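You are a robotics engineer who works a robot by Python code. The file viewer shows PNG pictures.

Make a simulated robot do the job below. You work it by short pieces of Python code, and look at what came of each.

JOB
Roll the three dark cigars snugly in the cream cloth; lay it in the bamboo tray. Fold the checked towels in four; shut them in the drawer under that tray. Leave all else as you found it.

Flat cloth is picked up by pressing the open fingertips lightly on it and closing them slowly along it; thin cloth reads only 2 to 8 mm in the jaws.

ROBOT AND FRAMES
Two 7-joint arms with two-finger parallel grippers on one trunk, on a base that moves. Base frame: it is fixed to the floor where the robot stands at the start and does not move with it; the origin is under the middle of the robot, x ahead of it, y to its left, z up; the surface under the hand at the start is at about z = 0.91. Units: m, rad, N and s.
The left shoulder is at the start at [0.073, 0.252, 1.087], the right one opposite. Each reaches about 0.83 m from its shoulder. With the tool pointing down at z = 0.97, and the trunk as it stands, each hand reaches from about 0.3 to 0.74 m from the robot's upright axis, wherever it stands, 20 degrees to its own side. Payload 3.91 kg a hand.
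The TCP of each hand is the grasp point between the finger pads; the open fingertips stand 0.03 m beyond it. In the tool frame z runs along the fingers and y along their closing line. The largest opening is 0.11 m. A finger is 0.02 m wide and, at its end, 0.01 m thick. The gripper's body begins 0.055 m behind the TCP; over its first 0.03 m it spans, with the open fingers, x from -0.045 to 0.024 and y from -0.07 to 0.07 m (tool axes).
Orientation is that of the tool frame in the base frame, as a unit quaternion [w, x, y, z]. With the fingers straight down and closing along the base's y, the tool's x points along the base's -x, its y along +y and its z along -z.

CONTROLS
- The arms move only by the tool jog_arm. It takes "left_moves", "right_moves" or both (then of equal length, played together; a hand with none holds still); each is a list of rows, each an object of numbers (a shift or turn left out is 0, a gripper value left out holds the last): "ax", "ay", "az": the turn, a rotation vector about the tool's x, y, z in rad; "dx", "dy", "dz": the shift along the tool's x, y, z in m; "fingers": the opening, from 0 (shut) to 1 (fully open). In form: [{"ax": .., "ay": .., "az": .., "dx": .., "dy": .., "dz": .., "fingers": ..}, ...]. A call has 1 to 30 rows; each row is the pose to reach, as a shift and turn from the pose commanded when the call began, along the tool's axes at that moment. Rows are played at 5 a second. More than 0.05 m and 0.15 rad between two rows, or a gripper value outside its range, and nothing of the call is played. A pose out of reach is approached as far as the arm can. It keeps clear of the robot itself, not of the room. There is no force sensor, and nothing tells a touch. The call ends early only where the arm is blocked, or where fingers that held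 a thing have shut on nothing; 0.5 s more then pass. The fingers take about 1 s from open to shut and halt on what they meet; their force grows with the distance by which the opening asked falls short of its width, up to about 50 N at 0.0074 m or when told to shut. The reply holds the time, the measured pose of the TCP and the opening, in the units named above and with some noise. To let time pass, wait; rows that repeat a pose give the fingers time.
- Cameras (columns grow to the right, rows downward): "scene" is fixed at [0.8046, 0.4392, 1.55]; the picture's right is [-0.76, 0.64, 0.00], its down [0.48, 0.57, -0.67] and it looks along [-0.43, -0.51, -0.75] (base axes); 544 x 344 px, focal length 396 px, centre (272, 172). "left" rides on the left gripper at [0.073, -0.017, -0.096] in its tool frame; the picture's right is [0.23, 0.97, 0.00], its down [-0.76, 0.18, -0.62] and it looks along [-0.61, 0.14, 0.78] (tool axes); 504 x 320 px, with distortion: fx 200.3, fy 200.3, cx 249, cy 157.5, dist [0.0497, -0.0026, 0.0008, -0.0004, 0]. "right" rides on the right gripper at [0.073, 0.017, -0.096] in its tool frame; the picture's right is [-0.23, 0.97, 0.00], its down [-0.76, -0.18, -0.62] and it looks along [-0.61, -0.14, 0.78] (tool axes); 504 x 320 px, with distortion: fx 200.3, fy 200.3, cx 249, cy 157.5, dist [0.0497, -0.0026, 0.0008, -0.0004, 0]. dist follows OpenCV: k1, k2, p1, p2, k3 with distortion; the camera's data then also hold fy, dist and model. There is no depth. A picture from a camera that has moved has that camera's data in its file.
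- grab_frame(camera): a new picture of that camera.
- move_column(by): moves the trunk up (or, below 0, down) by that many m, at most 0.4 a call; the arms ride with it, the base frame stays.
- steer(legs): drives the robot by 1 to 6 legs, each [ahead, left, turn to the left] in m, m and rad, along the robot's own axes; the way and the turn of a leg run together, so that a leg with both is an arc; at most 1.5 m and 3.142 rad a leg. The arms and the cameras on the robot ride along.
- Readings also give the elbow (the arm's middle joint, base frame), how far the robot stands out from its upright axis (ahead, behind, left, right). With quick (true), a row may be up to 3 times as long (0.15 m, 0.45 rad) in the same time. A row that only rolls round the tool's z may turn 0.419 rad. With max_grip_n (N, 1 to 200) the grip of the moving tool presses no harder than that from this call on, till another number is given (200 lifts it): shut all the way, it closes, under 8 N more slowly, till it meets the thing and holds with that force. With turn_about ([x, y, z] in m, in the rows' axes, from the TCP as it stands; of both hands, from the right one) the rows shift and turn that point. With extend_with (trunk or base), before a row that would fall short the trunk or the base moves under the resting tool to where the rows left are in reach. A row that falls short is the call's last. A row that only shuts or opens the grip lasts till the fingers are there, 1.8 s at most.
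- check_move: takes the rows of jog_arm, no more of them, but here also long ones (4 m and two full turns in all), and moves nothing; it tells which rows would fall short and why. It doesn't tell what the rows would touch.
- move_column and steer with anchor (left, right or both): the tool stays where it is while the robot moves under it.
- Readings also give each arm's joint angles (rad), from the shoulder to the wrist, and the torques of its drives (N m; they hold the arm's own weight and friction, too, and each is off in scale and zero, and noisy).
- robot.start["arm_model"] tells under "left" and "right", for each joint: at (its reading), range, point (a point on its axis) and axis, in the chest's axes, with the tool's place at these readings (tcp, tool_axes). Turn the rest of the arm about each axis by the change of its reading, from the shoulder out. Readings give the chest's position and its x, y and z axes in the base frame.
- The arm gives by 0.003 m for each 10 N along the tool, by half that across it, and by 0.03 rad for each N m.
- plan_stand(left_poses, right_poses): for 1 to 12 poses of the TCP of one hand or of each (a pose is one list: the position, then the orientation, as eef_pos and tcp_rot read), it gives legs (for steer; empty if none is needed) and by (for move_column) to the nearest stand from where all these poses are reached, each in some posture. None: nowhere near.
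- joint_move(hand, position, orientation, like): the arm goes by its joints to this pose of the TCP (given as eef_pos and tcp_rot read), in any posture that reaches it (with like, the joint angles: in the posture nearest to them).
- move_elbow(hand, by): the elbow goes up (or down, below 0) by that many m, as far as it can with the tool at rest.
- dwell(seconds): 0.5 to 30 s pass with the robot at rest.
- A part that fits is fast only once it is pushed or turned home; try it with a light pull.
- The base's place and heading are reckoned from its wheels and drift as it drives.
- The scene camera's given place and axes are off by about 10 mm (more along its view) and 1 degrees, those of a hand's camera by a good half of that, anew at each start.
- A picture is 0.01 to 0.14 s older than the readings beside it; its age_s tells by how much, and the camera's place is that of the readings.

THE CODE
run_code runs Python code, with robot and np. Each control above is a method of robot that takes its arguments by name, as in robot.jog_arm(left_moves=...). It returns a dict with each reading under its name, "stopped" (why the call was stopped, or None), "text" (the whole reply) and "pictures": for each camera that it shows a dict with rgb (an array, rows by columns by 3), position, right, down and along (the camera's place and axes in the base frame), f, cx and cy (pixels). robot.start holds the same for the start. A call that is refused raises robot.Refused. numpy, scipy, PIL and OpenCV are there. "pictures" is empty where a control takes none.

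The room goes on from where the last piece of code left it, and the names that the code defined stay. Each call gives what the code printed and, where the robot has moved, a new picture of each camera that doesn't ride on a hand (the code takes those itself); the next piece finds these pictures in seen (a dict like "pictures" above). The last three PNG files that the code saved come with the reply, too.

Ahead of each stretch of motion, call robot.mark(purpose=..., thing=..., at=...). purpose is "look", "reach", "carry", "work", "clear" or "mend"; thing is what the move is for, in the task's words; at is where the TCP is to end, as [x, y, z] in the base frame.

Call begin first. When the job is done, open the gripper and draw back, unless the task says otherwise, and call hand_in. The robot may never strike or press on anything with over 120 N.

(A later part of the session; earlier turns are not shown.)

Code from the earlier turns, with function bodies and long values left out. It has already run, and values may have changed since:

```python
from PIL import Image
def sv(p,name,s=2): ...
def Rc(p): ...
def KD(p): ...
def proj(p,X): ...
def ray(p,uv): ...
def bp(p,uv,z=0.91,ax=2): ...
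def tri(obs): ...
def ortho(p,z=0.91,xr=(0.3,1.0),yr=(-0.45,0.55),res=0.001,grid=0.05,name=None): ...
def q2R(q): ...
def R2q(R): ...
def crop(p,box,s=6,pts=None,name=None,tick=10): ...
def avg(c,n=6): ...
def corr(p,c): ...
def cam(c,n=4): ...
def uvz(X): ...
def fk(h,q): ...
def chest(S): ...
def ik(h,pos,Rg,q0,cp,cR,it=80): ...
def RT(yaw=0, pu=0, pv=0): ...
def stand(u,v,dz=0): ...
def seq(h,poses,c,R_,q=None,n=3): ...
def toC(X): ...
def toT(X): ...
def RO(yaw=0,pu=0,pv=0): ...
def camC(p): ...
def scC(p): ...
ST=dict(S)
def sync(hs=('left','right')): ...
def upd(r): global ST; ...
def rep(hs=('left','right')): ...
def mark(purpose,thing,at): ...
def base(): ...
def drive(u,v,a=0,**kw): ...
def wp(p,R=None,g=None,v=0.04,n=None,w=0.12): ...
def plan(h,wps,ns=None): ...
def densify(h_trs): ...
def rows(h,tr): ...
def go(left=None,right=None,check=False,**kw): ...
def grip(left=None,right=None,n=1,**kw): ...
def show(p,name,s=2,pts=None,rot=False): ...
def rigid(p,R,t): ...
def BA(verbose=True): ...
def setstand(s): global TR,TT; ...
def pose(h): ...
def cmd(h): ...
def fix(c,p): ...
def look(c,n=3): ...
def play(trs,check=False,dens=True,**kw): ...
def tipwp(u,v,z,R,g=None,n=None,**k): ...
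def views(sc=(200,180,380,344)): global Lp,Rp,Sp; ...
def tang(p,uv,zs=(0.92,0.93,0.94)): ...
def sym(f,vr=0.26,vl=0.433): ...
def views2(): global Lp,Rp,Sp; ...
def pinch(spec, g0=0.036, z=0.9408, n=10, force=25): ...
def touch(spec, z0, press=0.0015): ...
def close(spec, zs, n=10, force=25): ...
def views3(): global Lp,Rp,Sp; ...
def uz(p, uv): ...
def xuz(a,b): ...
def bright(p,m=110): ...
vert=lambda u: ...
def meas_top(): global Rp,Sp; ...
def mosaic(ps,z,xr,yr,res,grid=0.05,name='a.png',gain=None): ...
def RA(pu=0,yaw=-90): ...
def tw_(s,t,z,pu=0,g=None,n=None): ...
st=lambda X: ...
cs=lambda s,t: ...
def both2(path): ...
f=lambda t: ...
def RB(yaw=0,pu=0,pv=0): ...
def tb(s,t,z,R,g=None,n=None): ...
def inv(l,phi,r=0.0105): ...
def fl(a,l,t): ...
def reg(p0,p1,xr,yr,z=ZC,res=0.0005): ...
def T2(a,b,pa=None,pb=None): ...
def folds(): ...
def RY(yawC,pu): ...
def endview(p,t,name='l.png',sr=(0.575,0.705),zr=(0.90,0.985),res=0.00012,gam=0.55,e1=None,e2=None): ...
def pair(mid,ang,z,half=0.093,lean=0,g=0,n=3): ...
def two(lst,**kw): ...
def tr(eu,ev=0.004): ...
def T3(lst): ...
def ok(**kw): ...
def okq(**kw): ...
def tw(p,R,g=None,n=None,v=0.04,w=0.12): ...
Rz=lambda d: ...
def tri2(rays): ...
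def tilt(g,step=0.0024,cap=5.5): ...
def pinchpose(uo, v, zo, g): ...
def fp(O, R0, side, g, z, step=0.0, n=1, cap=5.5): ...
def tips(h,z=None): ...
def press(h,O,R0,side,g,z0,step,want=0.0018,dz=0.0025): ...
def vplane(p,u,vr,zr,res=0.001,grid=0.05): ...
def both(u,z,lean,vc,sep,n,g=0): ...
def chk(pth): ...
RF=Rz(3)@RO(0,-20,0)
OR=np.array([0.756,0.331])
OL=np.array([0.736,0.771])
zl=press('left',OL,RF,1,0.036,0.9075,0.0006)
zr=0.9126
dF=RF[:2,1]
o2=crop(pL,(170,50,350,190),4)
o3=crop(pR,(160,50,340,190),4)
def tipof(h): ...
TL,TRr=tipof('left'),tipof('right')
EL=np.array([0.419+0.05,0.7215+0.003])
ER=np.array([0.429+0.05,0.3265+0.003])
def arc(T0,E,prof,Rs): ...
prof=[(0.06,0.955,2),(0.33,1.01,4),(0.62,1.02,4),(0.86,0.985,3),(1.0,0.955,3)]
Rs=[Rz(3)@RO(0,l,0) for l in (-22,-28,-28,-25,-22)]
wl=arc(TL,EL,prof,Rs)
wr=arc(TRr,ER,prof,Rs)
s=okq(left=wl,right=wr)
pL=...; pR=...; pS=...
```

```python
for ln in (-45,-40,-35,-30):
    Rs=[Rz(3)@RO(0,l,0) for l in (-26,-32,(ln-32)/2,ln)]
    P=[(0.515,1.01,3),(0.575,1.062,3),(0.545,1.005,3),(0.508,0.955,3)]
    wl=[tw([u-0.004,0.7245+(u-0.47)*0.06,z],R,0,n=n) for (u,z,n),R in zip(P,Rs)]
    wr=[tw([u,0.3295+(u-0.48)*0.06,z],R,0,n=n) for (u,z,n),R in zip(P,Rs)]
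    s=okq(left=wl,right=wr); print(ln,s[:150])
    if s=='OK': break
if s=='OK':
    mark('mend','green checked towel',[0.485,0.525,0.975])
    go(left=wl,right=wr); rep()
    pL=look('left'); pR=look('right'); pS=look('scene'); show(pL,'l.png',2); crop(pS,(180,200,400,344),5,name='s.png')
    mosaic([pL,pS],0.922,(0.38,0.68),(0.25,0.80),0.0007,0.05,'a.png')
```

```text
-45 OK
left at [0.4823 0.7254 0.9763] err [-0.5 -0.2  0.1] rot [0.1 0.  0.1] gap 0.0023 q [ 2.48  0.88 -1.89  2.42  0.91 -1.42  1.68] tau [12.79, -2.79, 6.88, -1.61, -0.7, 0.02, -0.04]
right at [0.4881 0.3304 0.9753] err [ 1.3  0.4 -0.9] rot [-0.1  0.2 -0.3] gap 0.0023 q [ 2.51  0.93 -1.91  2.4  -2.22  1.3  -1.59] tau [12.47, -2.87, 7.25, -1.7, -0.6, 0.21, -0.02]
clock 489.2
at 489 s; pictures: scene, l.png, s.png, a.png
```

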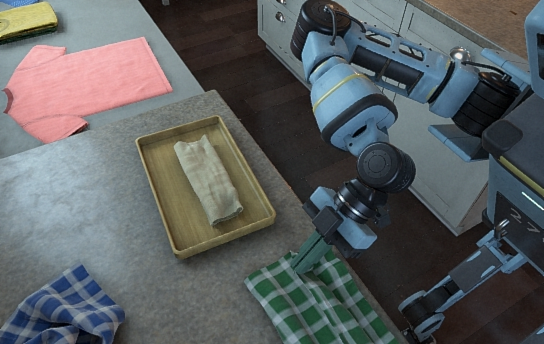

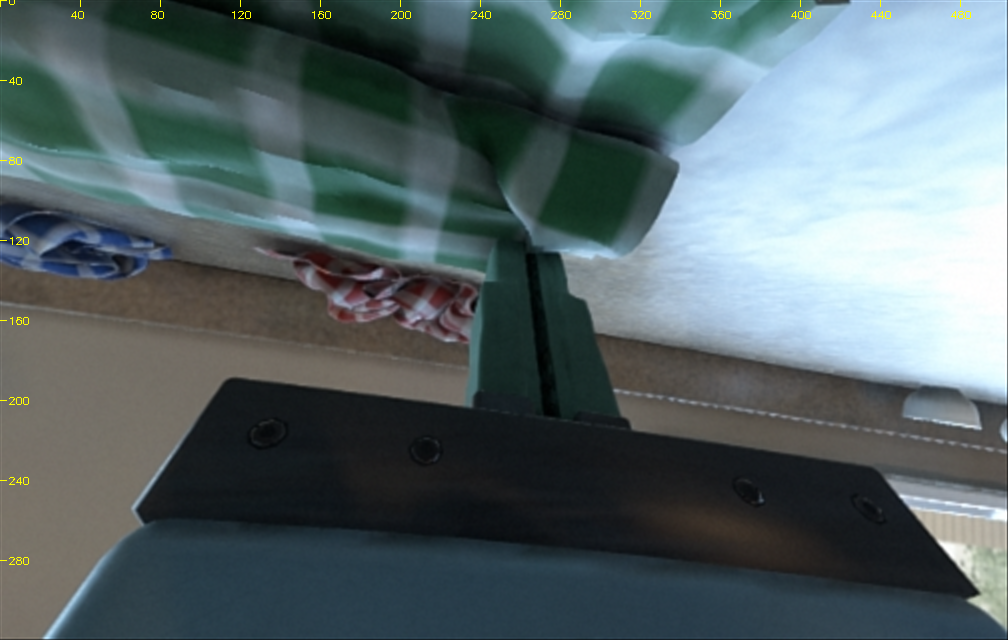

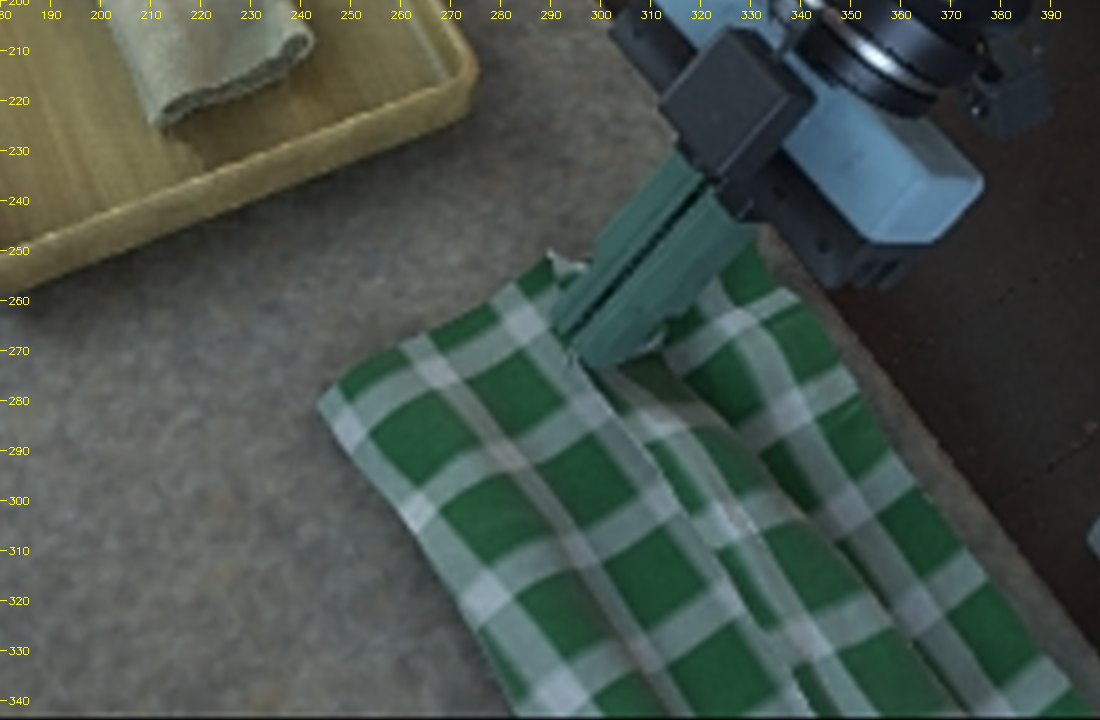

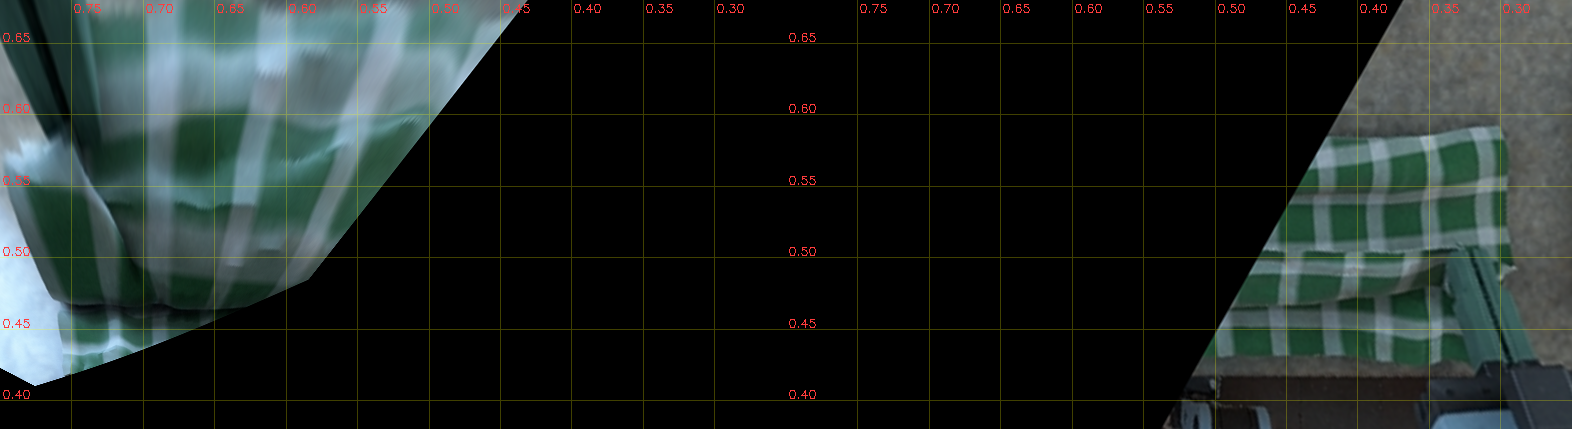

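```python
mark('clear','green checked towel',[0.47,0.525,1.06])
R45=Rz(3)@RO(0,-45,0); Rup=Rz(3)@RO(0,-12,0)
TL,TRr=tipof('left'),tipof('right')
wl=[tw(TL+[-0.003,0,0.003],R45,0.025,n=2),tw(TL+[-0.015,0,0.04],Rz(3)@RO(0,-35,0),0.04,n=2),tw([0.49,0.72,1.06],Rup,0.04,n=4)]
wr=[tw(TRr+[-0.003,0,0.003],R45,0.025,n=2),tw(TRr+[-0.015,0,0.04],Rz(3)@RO(0,-35,0),0.04,n=2),tw([0.49,0.335,1.06],Rup,0.04,n=4)]
s=okq(left=wl,right=wr); print(s)
if s=='OK':
    go(left=wl,right=wr)
    pL=look('left'); pR=look('right'); pS=look('scene'); show(pL,'l.png',2); show(pR,'r.png',2)
    mosaic([pL,pR,pS],0.92,(0.38,0.68),(0.25,0.80),0.0009,0.05,'a.png')
```

```text
OK
at 492 s; pictures: scene, l.png, r.png, a.png
```

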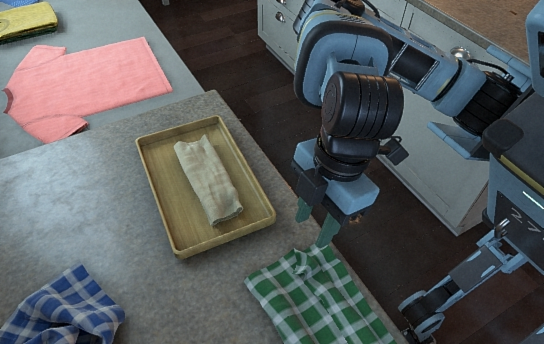

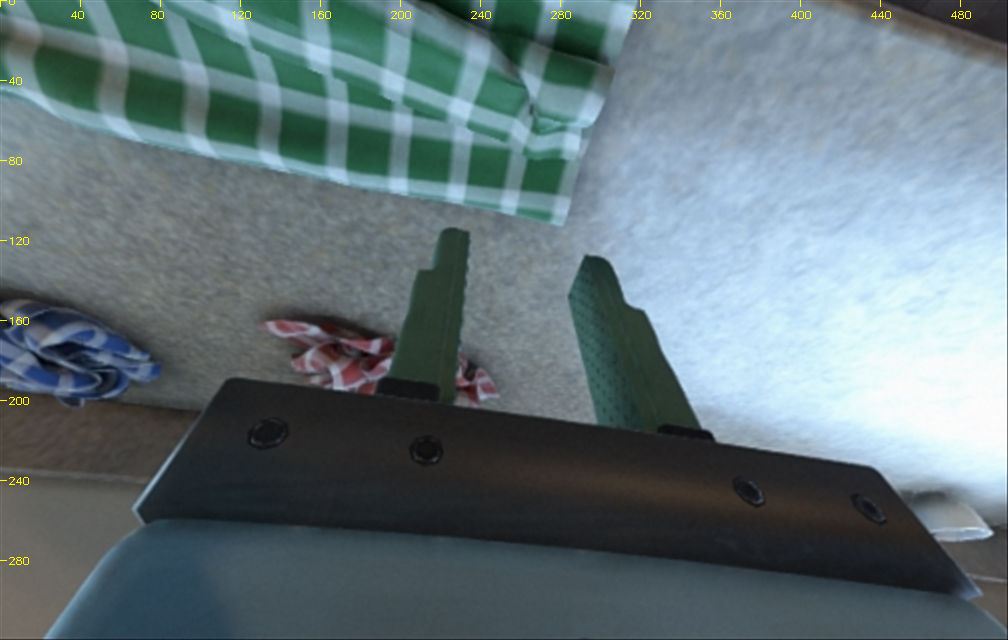

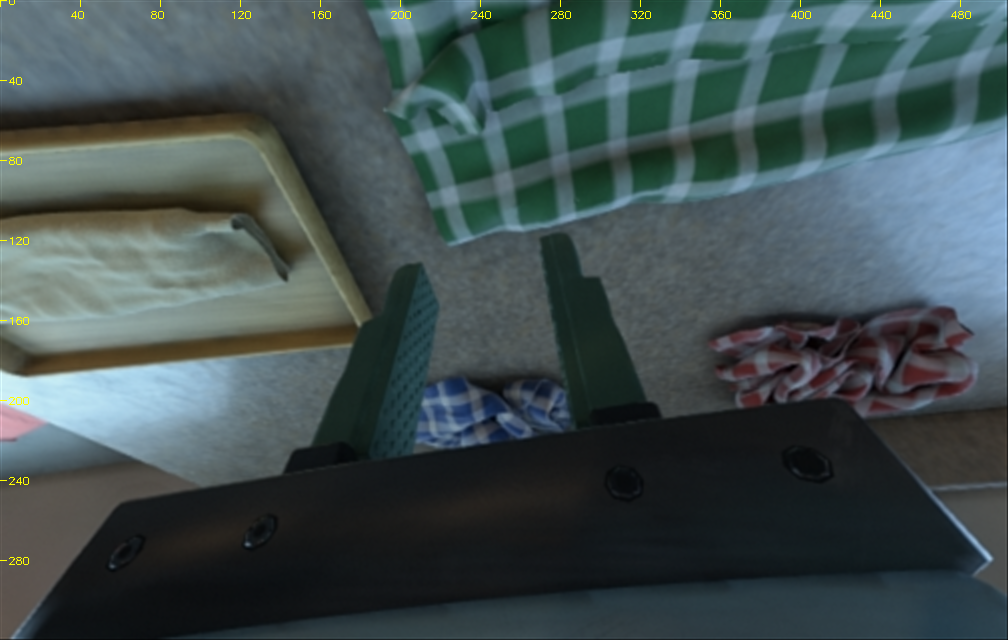

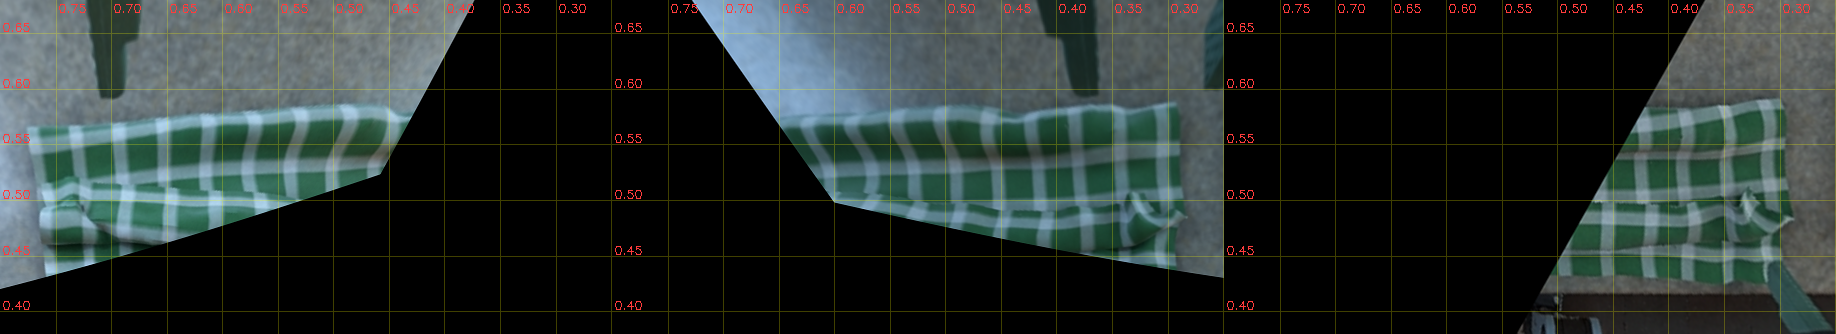

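```python
pL=look('left',6); pR=look('right',6); pS=look('scene',6)
def bright(o,g=1.5,b=0): return np.clip((o.astype(float)-b)*g,0,255).astype(np.uint8)
Image.fromarray(bright(crop(pR,(180,5,280,95),9),1.7)).save('a.png'); Image.fromarray(bright(crop(pS,(275,235,345,295),13),1.6)).save('b.png'); crop(pL,(220,10,320,100),9,name='c.png')
for ln in (30,40,50):
    Rg=Rz(3)@RO(0,ln,0)
    print(ln,okq(left=[tw([0.495,0.73,0.93],Rg,0.03)],right=[tw([0.495,0.335,0.93],Rg,0.03)])[:200])
```

```text
30 OK
40 OK
50 OK
at 492 s; pictures: scene, a.png, b.png, c.png
```

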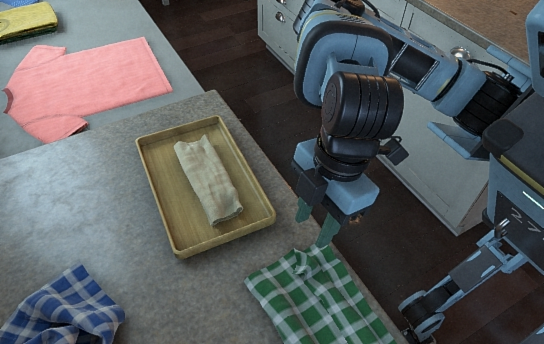

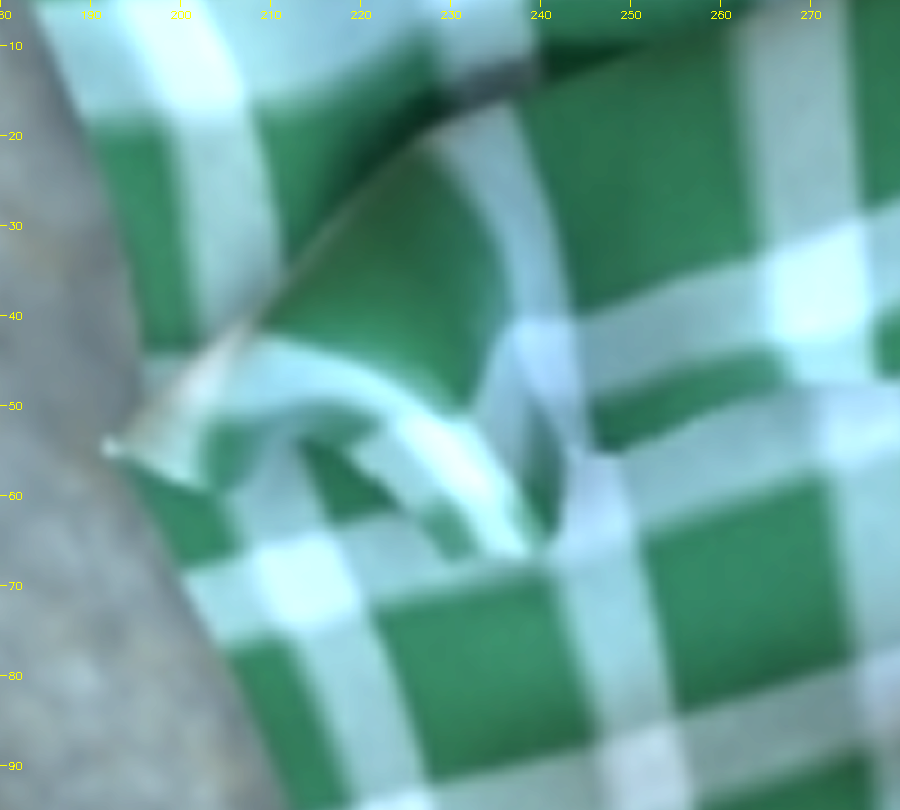

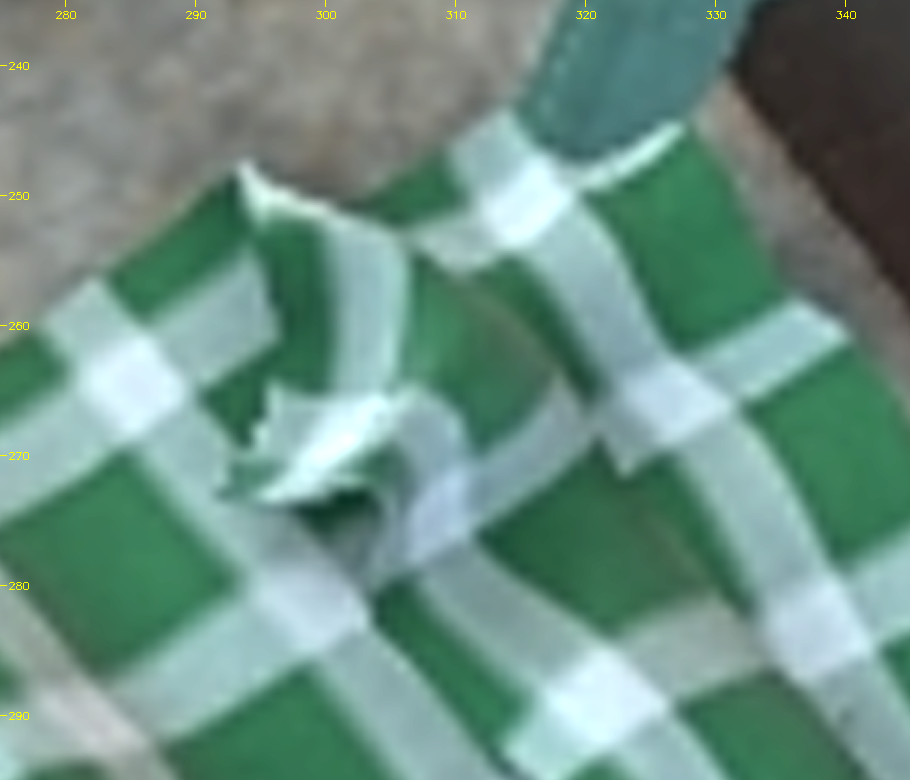

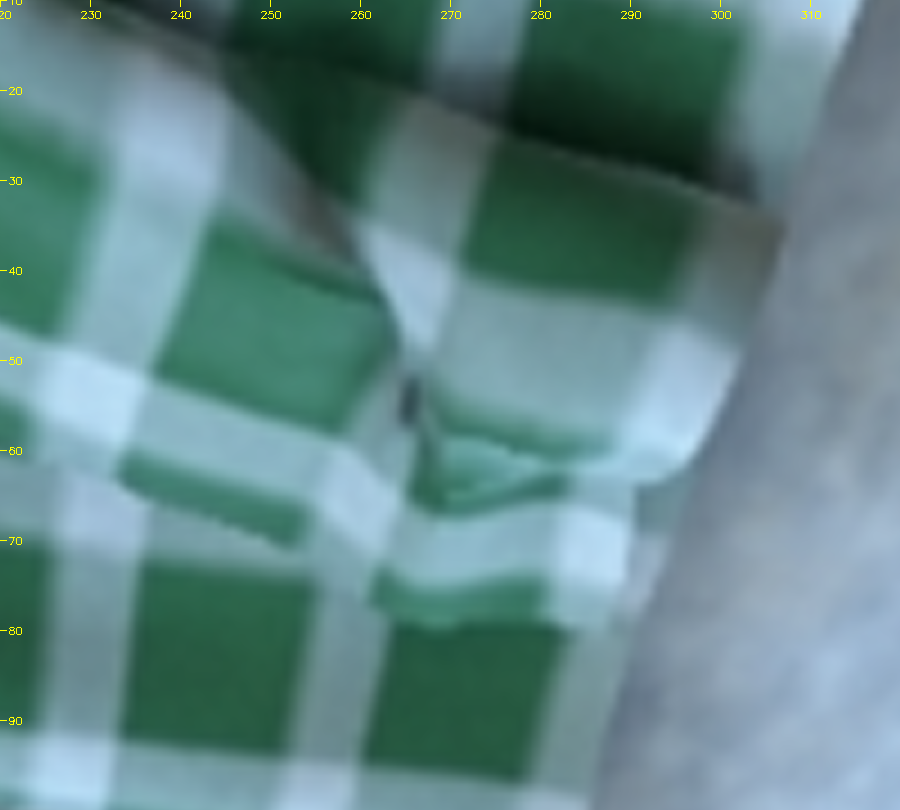

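```python
print(tri([(pR,[235,67]),(pS,[294,273])]), tri([(pR,[192,54]),(pS,[294,248])]), tri([(pR,[228,52]),(pS,[305,266])]))
print(bp(pL,[[268,79],[284,79],[264,60]],0.925))
pL0,pR0=pL,pR
Rg=Rz(3)@RO(0,45,0)
mark('mend','green checked towel',[0.52,0.53,0.96])
wl=[tw([0.525,0.73,1.02],Rz(3)@RO(0,20,0),0.034,n=4),tw([0.52,0.733,0.96],Rg,0.03,n=4)]
wr=[tw([0.52,0.335,1.02],Rz(3)@RO(0,20,0),0.034,n=4),tw([0.515,0.333,0.965],Rg,0.03,n=4)]
s=okq(left=wl,right=wr); print(s)
if s=='OK':
    go(left=wl,right=wr); rep()
    pL=look('left'); pR=look('right')
    o1=bright(crop(pR,(160,50,340,200),4),1.4); o2=crop(pL,(170,50,350,200),4); Image.fromarray(np.concatenate([o1,o2],1)).save('b.png')
```

```text
(array([0.5082, 0.3283, 0.9174]), [0.0007, 0.0007]) (array([0.4833, 0.2858, 0.9198]), [0.0024, 0.0024]) (array([0.4868, 0.3267, 0.9229]), [0.0027, 0.0027])
[[0.5179 0.738  0.925 ]
 [0.5122 0.7574 0.925 ]
 [0.497  0.7255 0.925 ]]
OK
left at [0.5406 0.7335 0.982 ] err [-0.6 -0.6  0.8] rot [ 0.2 -0.1 -0.1] gap 0.0313 q [ 2.44  0.24 -2.36  0.88  2.64 -2.01  0.48] tau [20.81, -1.5, 3.83, -4.01, 0.27, -0.36, -0.02]
right at [0.5378 0.3345 0.9862] err [1.6 0.4 0. ] rot [ 0.  -0.1  0.1] gap 0.0307 q [ 2.5   0.15 -2.49  0.87 -0.43  2.01 -2.79] tau [20.43, 0.68, 2.97, -3.99, 0.11, 0.87, 0.06]
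clock 493.9
at 494 s; pictures: scene, b.png
```

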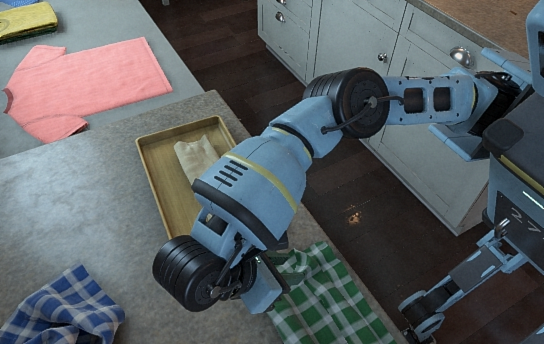

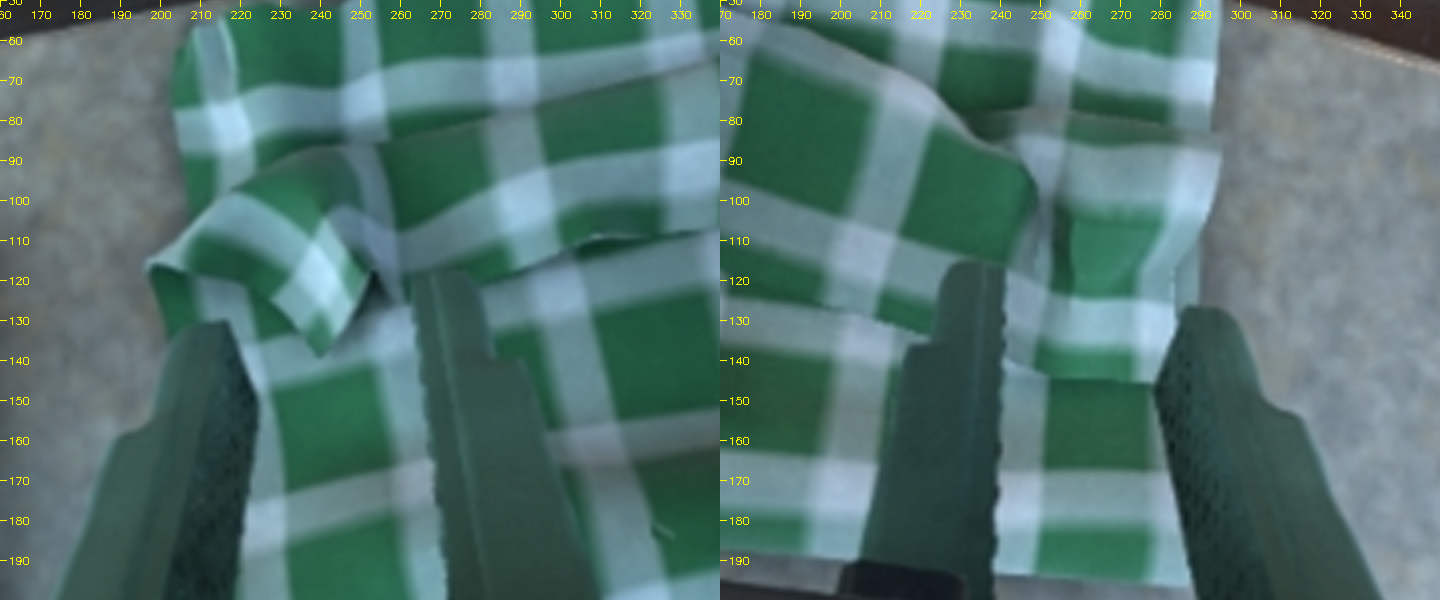

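```python
Image.fromarray(bright(crop(pR,(185,75,285,150),9),1.5)).save('a.png'); crop(pL,(205,70,305,155),9,name='c.png')
for n,a,b in [('R apex',[236,67],[240.5,139]),('R left pt',[192,54],[196.5,116]),('R c',[219,56],[228,125]),('R edge',[245,55],[263,119]),('R edge2',[271,48],[293,115]),('R x',[271,39],[290,101]),('R lower x',[214,69],[217,138])]:
    print(n,tri([(pR0,a),(pR,b)]))
for n,a,b in [('L corner',[287,79],[283,145]),('L e1',[262,77],[250,143]),('L x1',[285,71],[279,131]),('L x2',[259,66],[245,126]),('L x3',[229,55],[208,112]),('L hump',[294,55],[285,98]),('L h2',[264,43],[249,94]),('L top layer',[255,99],[244,174])]:
    print(n,tri([(pL0,a),(pL,b)]))
```

```text
R apex (array([0.5075, 0.3267, 0.9211]), [0.0025, 0.0025])
R left pt (array([0.4814, 0.2857, 0.9269]), [0.0004, 0.0004])
R c (array([0.492 , 0.3129, 0.9187]), [0.0005, 0.0005])
R edge (array([0.4935, 0.3449, 0.9256]), [0.0025, 0.0025])
R edge2 (array([0.4932, 0.3733, 0.9224]), [0.0009, 0.0009])
R x (array([0.482 , 0.3726, 0.9279]), [0.0001, 0.0001])
R lower x (array([0.5039, 0.3027, 0.9225]), [0.0003, 0.0003])
L corner (array([0.5143, 0.7632, 0.9186]), [0.0003, 0.0003])
L e1 (array([0.52  , 0.7311, 0.9203]), [0.0004, 0.0004])
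L x1 (array([0.5032, 0.7554, 0.9232]), [0.0004, 0.0004])
L x2 (array([0.5063, 0.7228, 0.9232]), [0.0006, 0.0006])
L x3 (array([0.5027, 0.6866, 0.9255]), [0.0021, 0.0021])
L hump (array([0.4773, 0.7524, 0.938 ]), [0.0007, 0.0007])
L h2 (array([0.4783, 0.7198, 0.9289]), [0.0008, 0.0008])
L top layer (array([0.5496, 0.7306, 0.927 ]), [0.0003, 0.0003])
at 494 s; pictures: a.png, c.png
```

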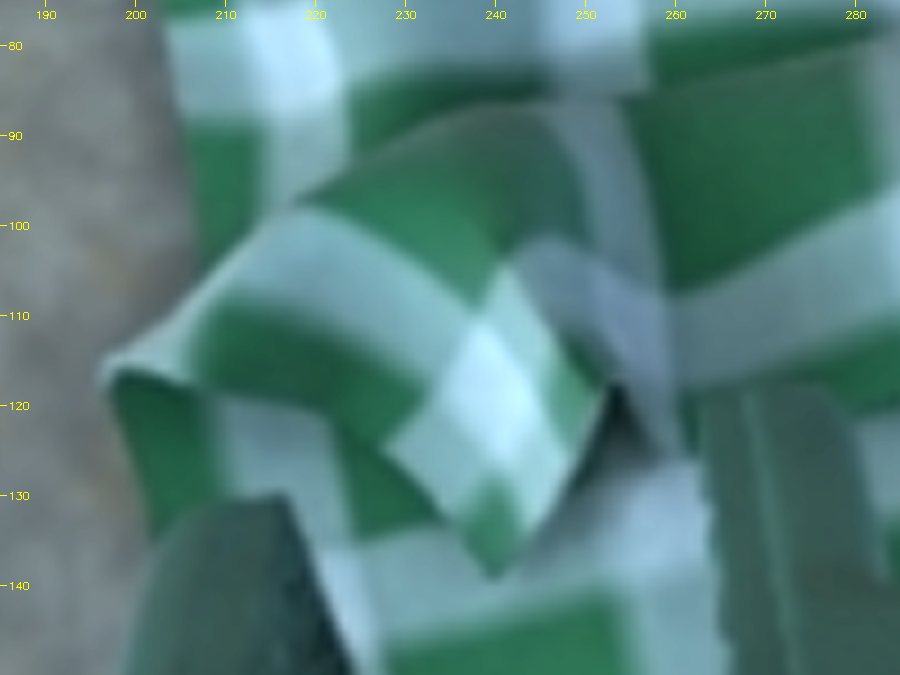

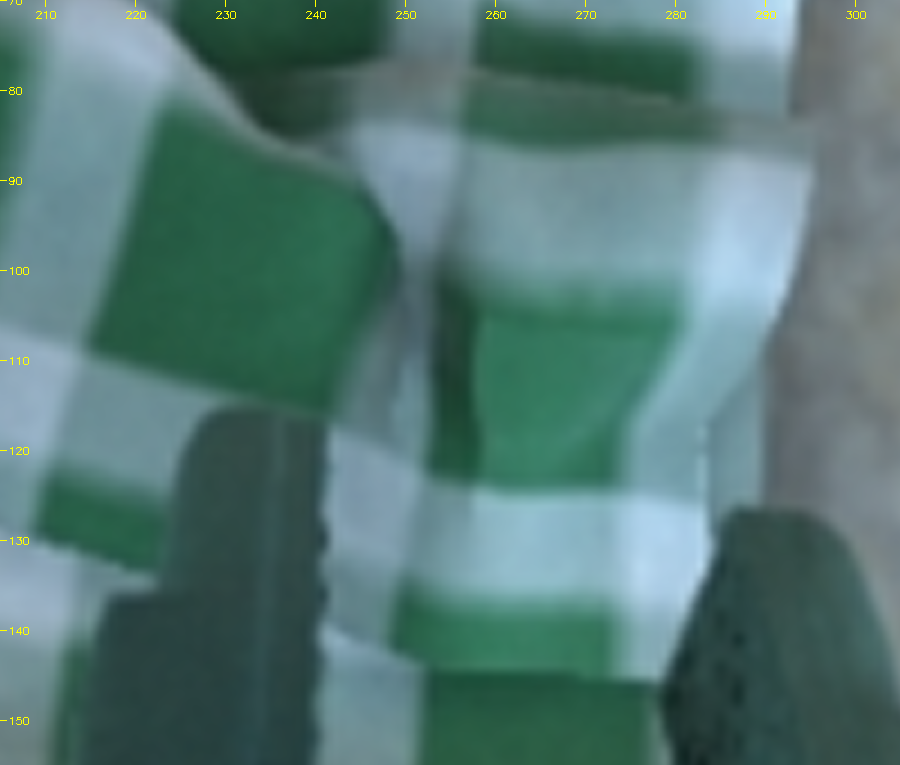

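```python
RN=Rz(2)@RO(0,-2,0)
OL=np.array([0.432,0.745]); OR=np.array([0.441,0.308])
mark('mend','green checked towel',[0.435,0.525,0.945])
wl=[tw([0.475,0.73,0.975],Rz(3)@RO(0,22,0),0.036,n=3),fp(OL,RN,1,0.038,0.94,0.0,n=4)]
wr=[tw([0.478,0.33,0.975],Rz(3)@RO(0,22,0),0.036,n=3),fp(OR,RN,-1,0.038,0.94,0.0,n=4)]
s=okq(left=wl,right=wr); print(s)
if s=='OK':
    go(left=wl,right=wr); rep()
    pL=look('left'); pR=look('right')
    o1=bright(crop(pR,(160,50,340,200),4,pts=proj(pR,tips('right',0.914))),1.4); o2=crop(pL,(170,50,350,200),4,pts=proj(pL,tips('left',0.914))); Image.fromarray(np.concatenate([o1,o2],1)).save('b.png')
```

```text
OK
left at [0.4306 0.7252 0.9704] err [-1.  -0.8  0. ] rot [-0.  -0.2 -0.3] gap 0.0374 q [ 2.62  0.82 -1.94  2.13  1.84 -1.4   1.26] tau [13.83, -2.78, 7.18, -2.64, 0.07, 0.04, -0.05]
right at [0.4404 0.3274 0.9698] err [ 1.1  0.4 -0.5] rot [-0.1 -0.4 -0. ] gap 0.0386 q [ 2.77  0.76 -2.12  2.09 -1.23  1.29 -2.02] tau [13.85, -3.23, 7.03, -2.99, 0.07, 0.39, 0.0]
clock 495.8
at 496 s; pictures: scene, b.png
```

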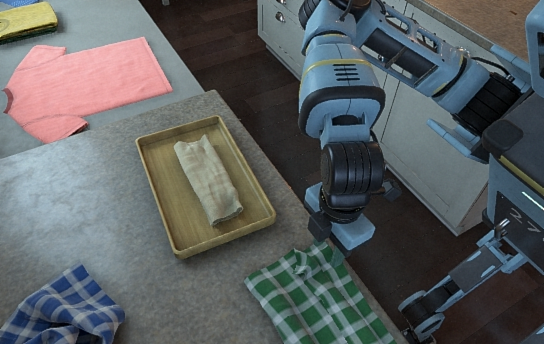

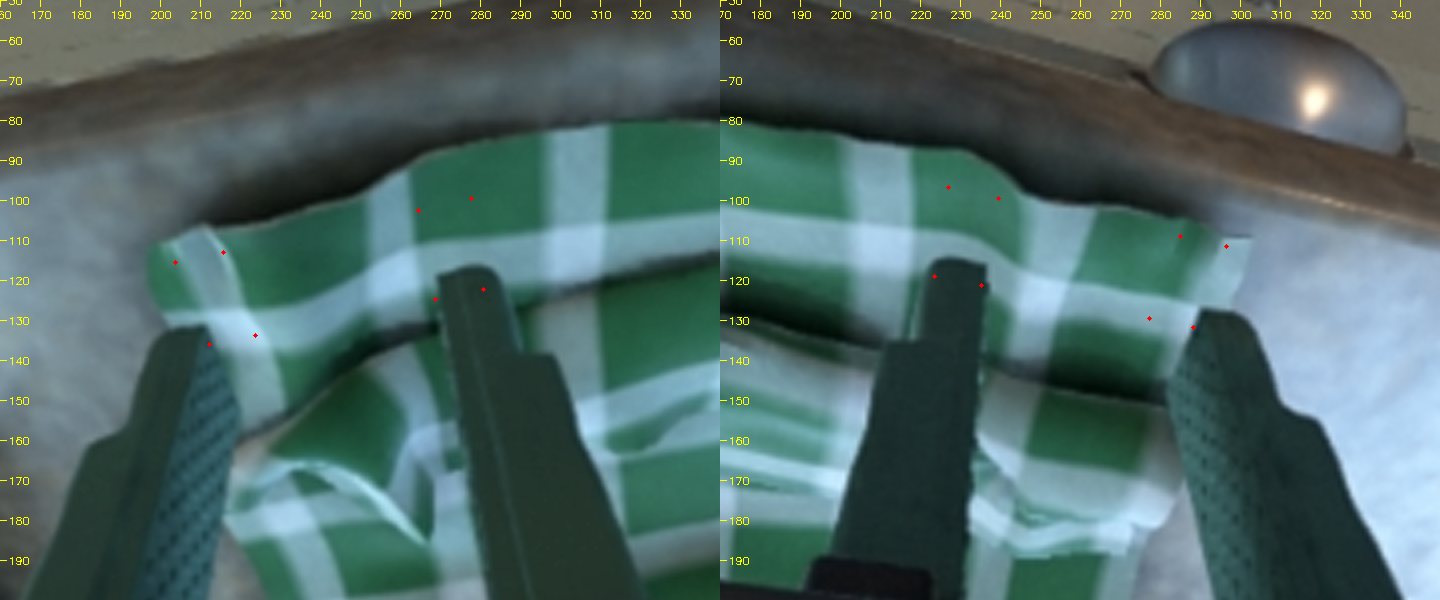

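```python
def press2(spec,want=0.0028,dz=0.0025,pre=None):
    z={h:s['z'] for h,s in spec.items()}; todo=list(spec); first=True
    for k in range(5):
        go(**{h:([fp(spec[h]['O'],spec[h]['R'],spec[h]['side'],spec[h]['g'],z[h]+0.008,spec[h]['step'],n=2)] if first else [])+[fp(spec[h]['O'],spec[h]['R'],spec[h]['side'],spec[h]['g'],z[h],spec[h]['step'],n=2 if first else 1)] for h in todo}); first=False
        for h in list(todo):
            e=pose(h)[0][2]-cmd(h)[0][2]; print(h,'z %.4f give %.1f'%(z[h],e*1000))
            if e>0.0012: spec[h]['z']=z[h]+e-want; todo.remove(h)
            else: z[h]-=dz
        if not todo: return
    raise RuntimeError('no contact')
def shut2(spec,gs,k=0.55):
    w={}
    for h,s in spec.items():
        d=s['side']*s['R'][:2,1]; d=d/np.linalg.norm(d)
        w[h]=[fp(s['O']-d*(s['g']-g)*s.get('k',k),s['R'],s['side'],g,s['z'],s['step']) for g in gs]
    try: go(**w,max_grip_n=25)
    except RuntimeError as e: print(e)
    print({h:ST[h+'_finger_gap'] for h in spec})
def peek(name='b.png'):
    global pL,pR
    pL=look('left'); pR=look('right')
    o1=bright(crop(pR,(160,50,340,200),4),1.4); o2=crop(pL,(170,50,350,200),4); Image.fromarray(np.concatenate([o1,o2],1)).save(name)
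SP={'left':dict(O=np.array([0.431,0.742]),R=RN,side=1,g=0.038,z=0.9075,step=-0.0001),'right':dict(O=np.array([0.439,0.312]),R=RN,side=-1,g=0.038,z=0.911,step=0.0002)}
press2(SP)
mark('work','green checked towel',[0.435,0.525,0.94])
shut2(SP,[0.033,0.028,0.023]); peek()
```

```text
left z 0.9075 give 4.5
right z 0.9110 give 1.4
{'left': 0.0226, 'right': 0.0232}
at 498 s; pictures: scene, b.png
```

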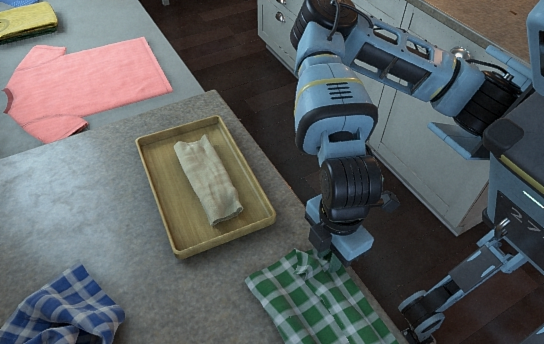

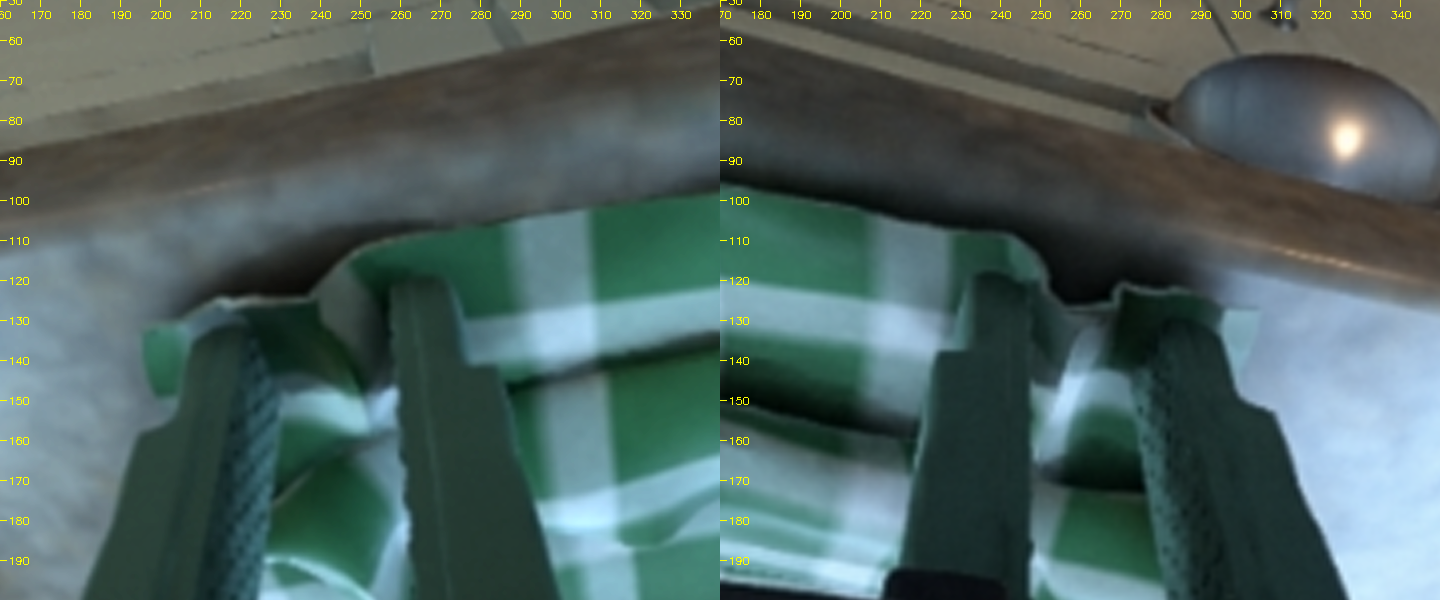

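```python
shut2(SP,[0.016,0.010,0.005,0.0,0.0])
TL,TRr=tipof('left'),tipof('right'); print(TL,TRr)
if min(ST['left_finger_gap'],ST['right_finger_gap'])>0.0015:
    VC=(TL[1]+TRr[1])/2; SEP=TL[1]-TRr[1]; print(VC,SEP)
    pth=[both(0.445,0.96,-3,VC,SEP,2),both(0.47,1.12,-8,VC,SEP,5),both(0.47,1.285,-14,VC,SEP,6)]
    s=chk(pth); print(s)
    if s=='OK':
        mark('mend','green checked towel',[0.465,0.525,1.31])
        go(left=[a for a,b in pth],right=[b for a,b in pth]); rep()
        pL=look('left'); pR=look('right'); pS=look('scene',1); show(pS,'s.png',2); show(pL,'l.png',2); show(pR,'r.png',2)
```

```text
{'left': 0.0026, 'right': 0.0026}
[0.4317 0.7211 0.9096] [0.4383 0.3329 0.9101]
0.527 0.38822546343060177
OK
left at [0.4626 0.7197 1.3137] err [-0.1 -1.4 -0.4] rot [-0.5 -0.   0.1] gap 0.0026 q [ 2.96  0.54 -1.54  1.35  2.04 -1.99  0.93] tau [14.0, -1.54, 4.79, -3.72, -0.81, -0.55, 0.03]
right at [0.4641 0.3345 1.3129] err [ 1.4  1.6 -1.2] rot [ 0.4  0.1 -0. ] gap 0.0026 q [ 2.96  0.53 -1.54  1.32 -1.11  2.   -2.23] tau [13.92, -0.27, 4.22, -3.87, -0.85, 0.91, -0.05]
clock 503.2
at 504 s; pictures: scene, s.png, l.png, r.png
```

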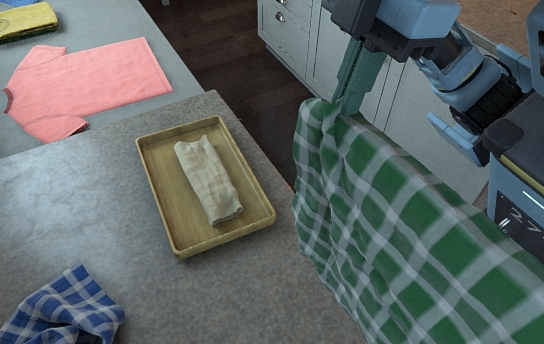

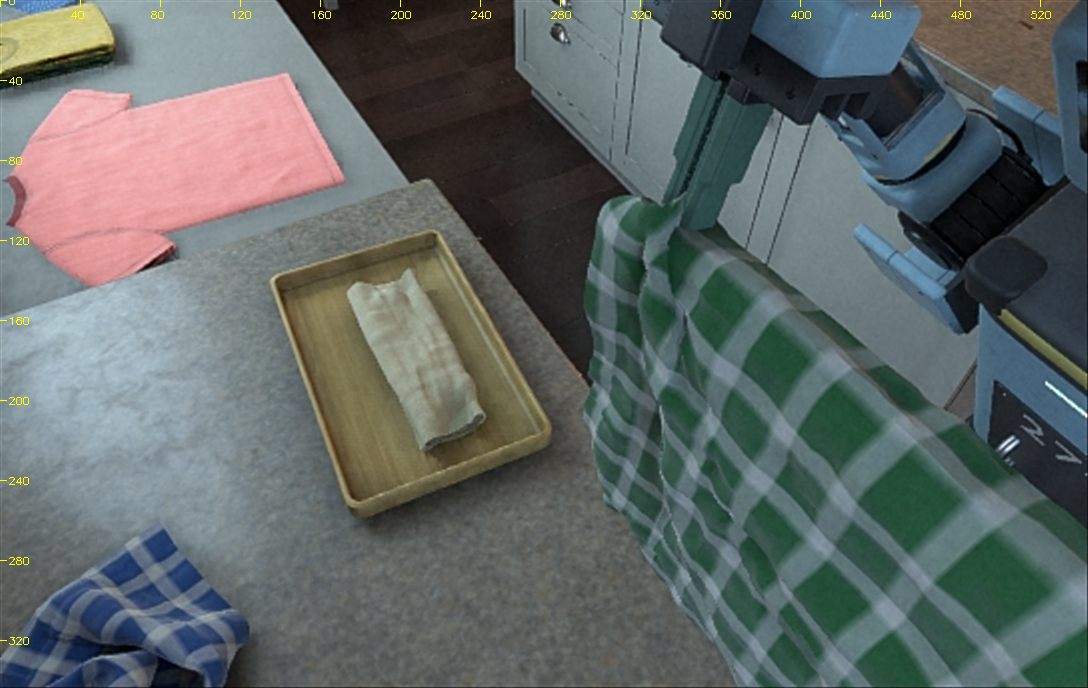

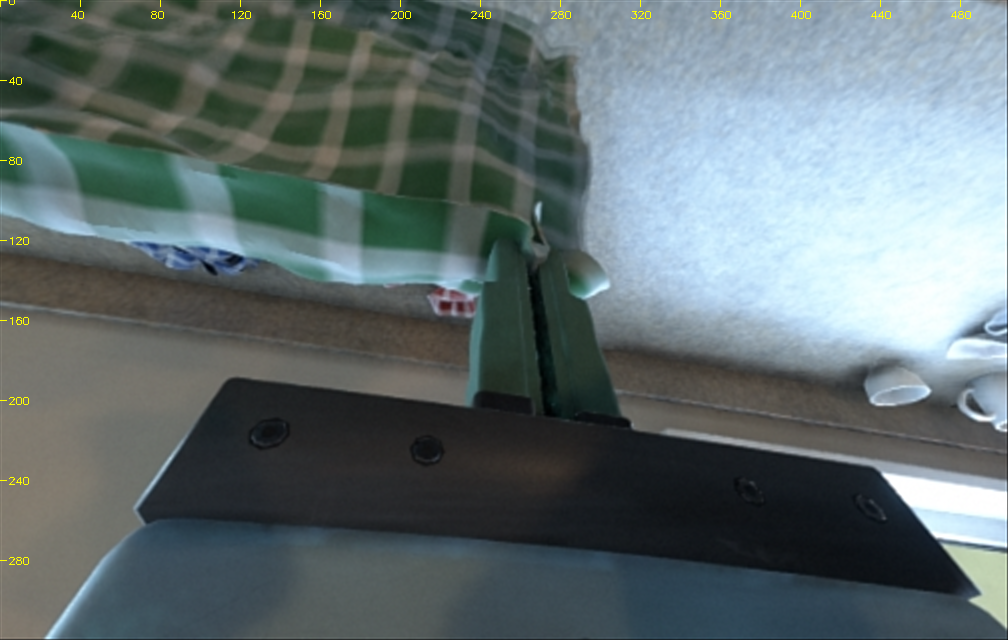

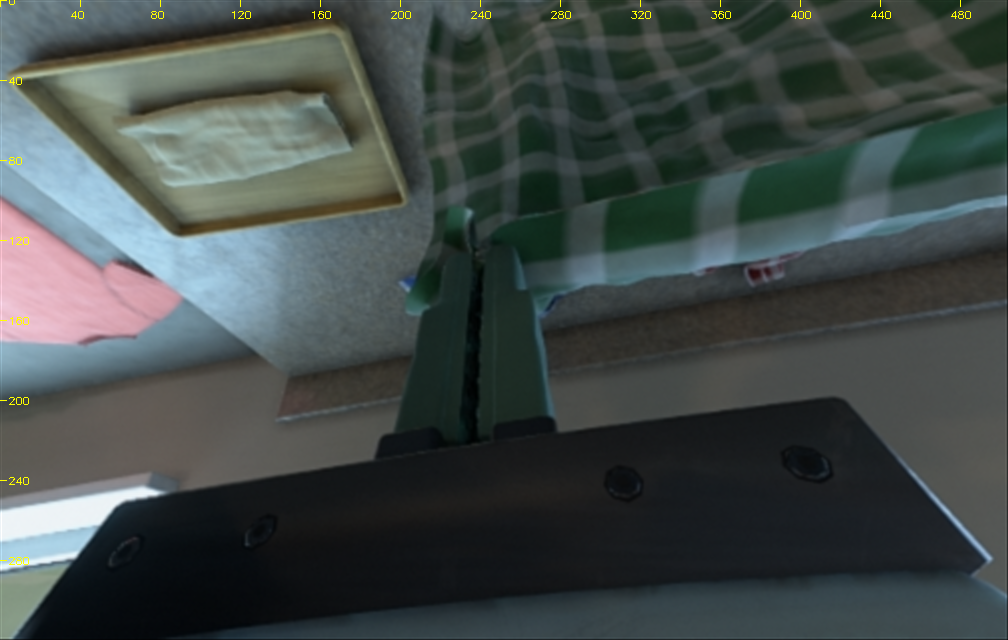

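```python
SEP=0.386
pth=[both(0.487,1.25,-14,VC,SEP,3),both(0.535,1.205,-15,VC,SEP,3),both(0.595,1.15,-15,VC,SEP,4),both(0.655,1.095,-15,VC,SEP,4),both(0.688,1.058,-15,VC,SEP,3),both(0.63,1.005,-8,VC,SEP,4),both(0.565,0.955,0,VC,SEP,4)]
s=chk(pth); print(s)
if s=='OK':
    mark('work','green checked towel',[0.565,0.527,0.985])
    go(left=[a for a,b in pth],right=[b for a,b in pth]); rep()
    pL=look('left'); pR=look('right'); pS=look('scene'); show(pL,'l.png',2); show(pR,'r.png',2)
    mosaic([pL,pR,pS],0.916,(0.42,0.74),(0.25,0.80),0.0009,0.05,'a.png')
```

```text
OK
left at [0.5646 0.7191 0.9849] err [-0.4 -0.9 -0.1] rot [ 0.1  0.  -0.1] gap 0.0026 q [ 2.39  0.61 -1.74  1.53  1.8  -1.58  0.91] tau [18.14, -1.02, 7.07, -2.56, -0.42, -0.5, -0.04]
right at [0.566  0.3345 0.9841] err [ 1.   0.5 -0.9] rot [ 0.1 -0.1 -0. ] gap 0.0026 q [ 2.4   0.61 -1.74  1.52 -1.33  1.58 -2.25] tau [18.25, -0.02, 7.45, -2.52, -0.34, 1.02, -0.03]
clock 511.3
at 511 s; pictures: scene, l.png, r.png, a.png
```

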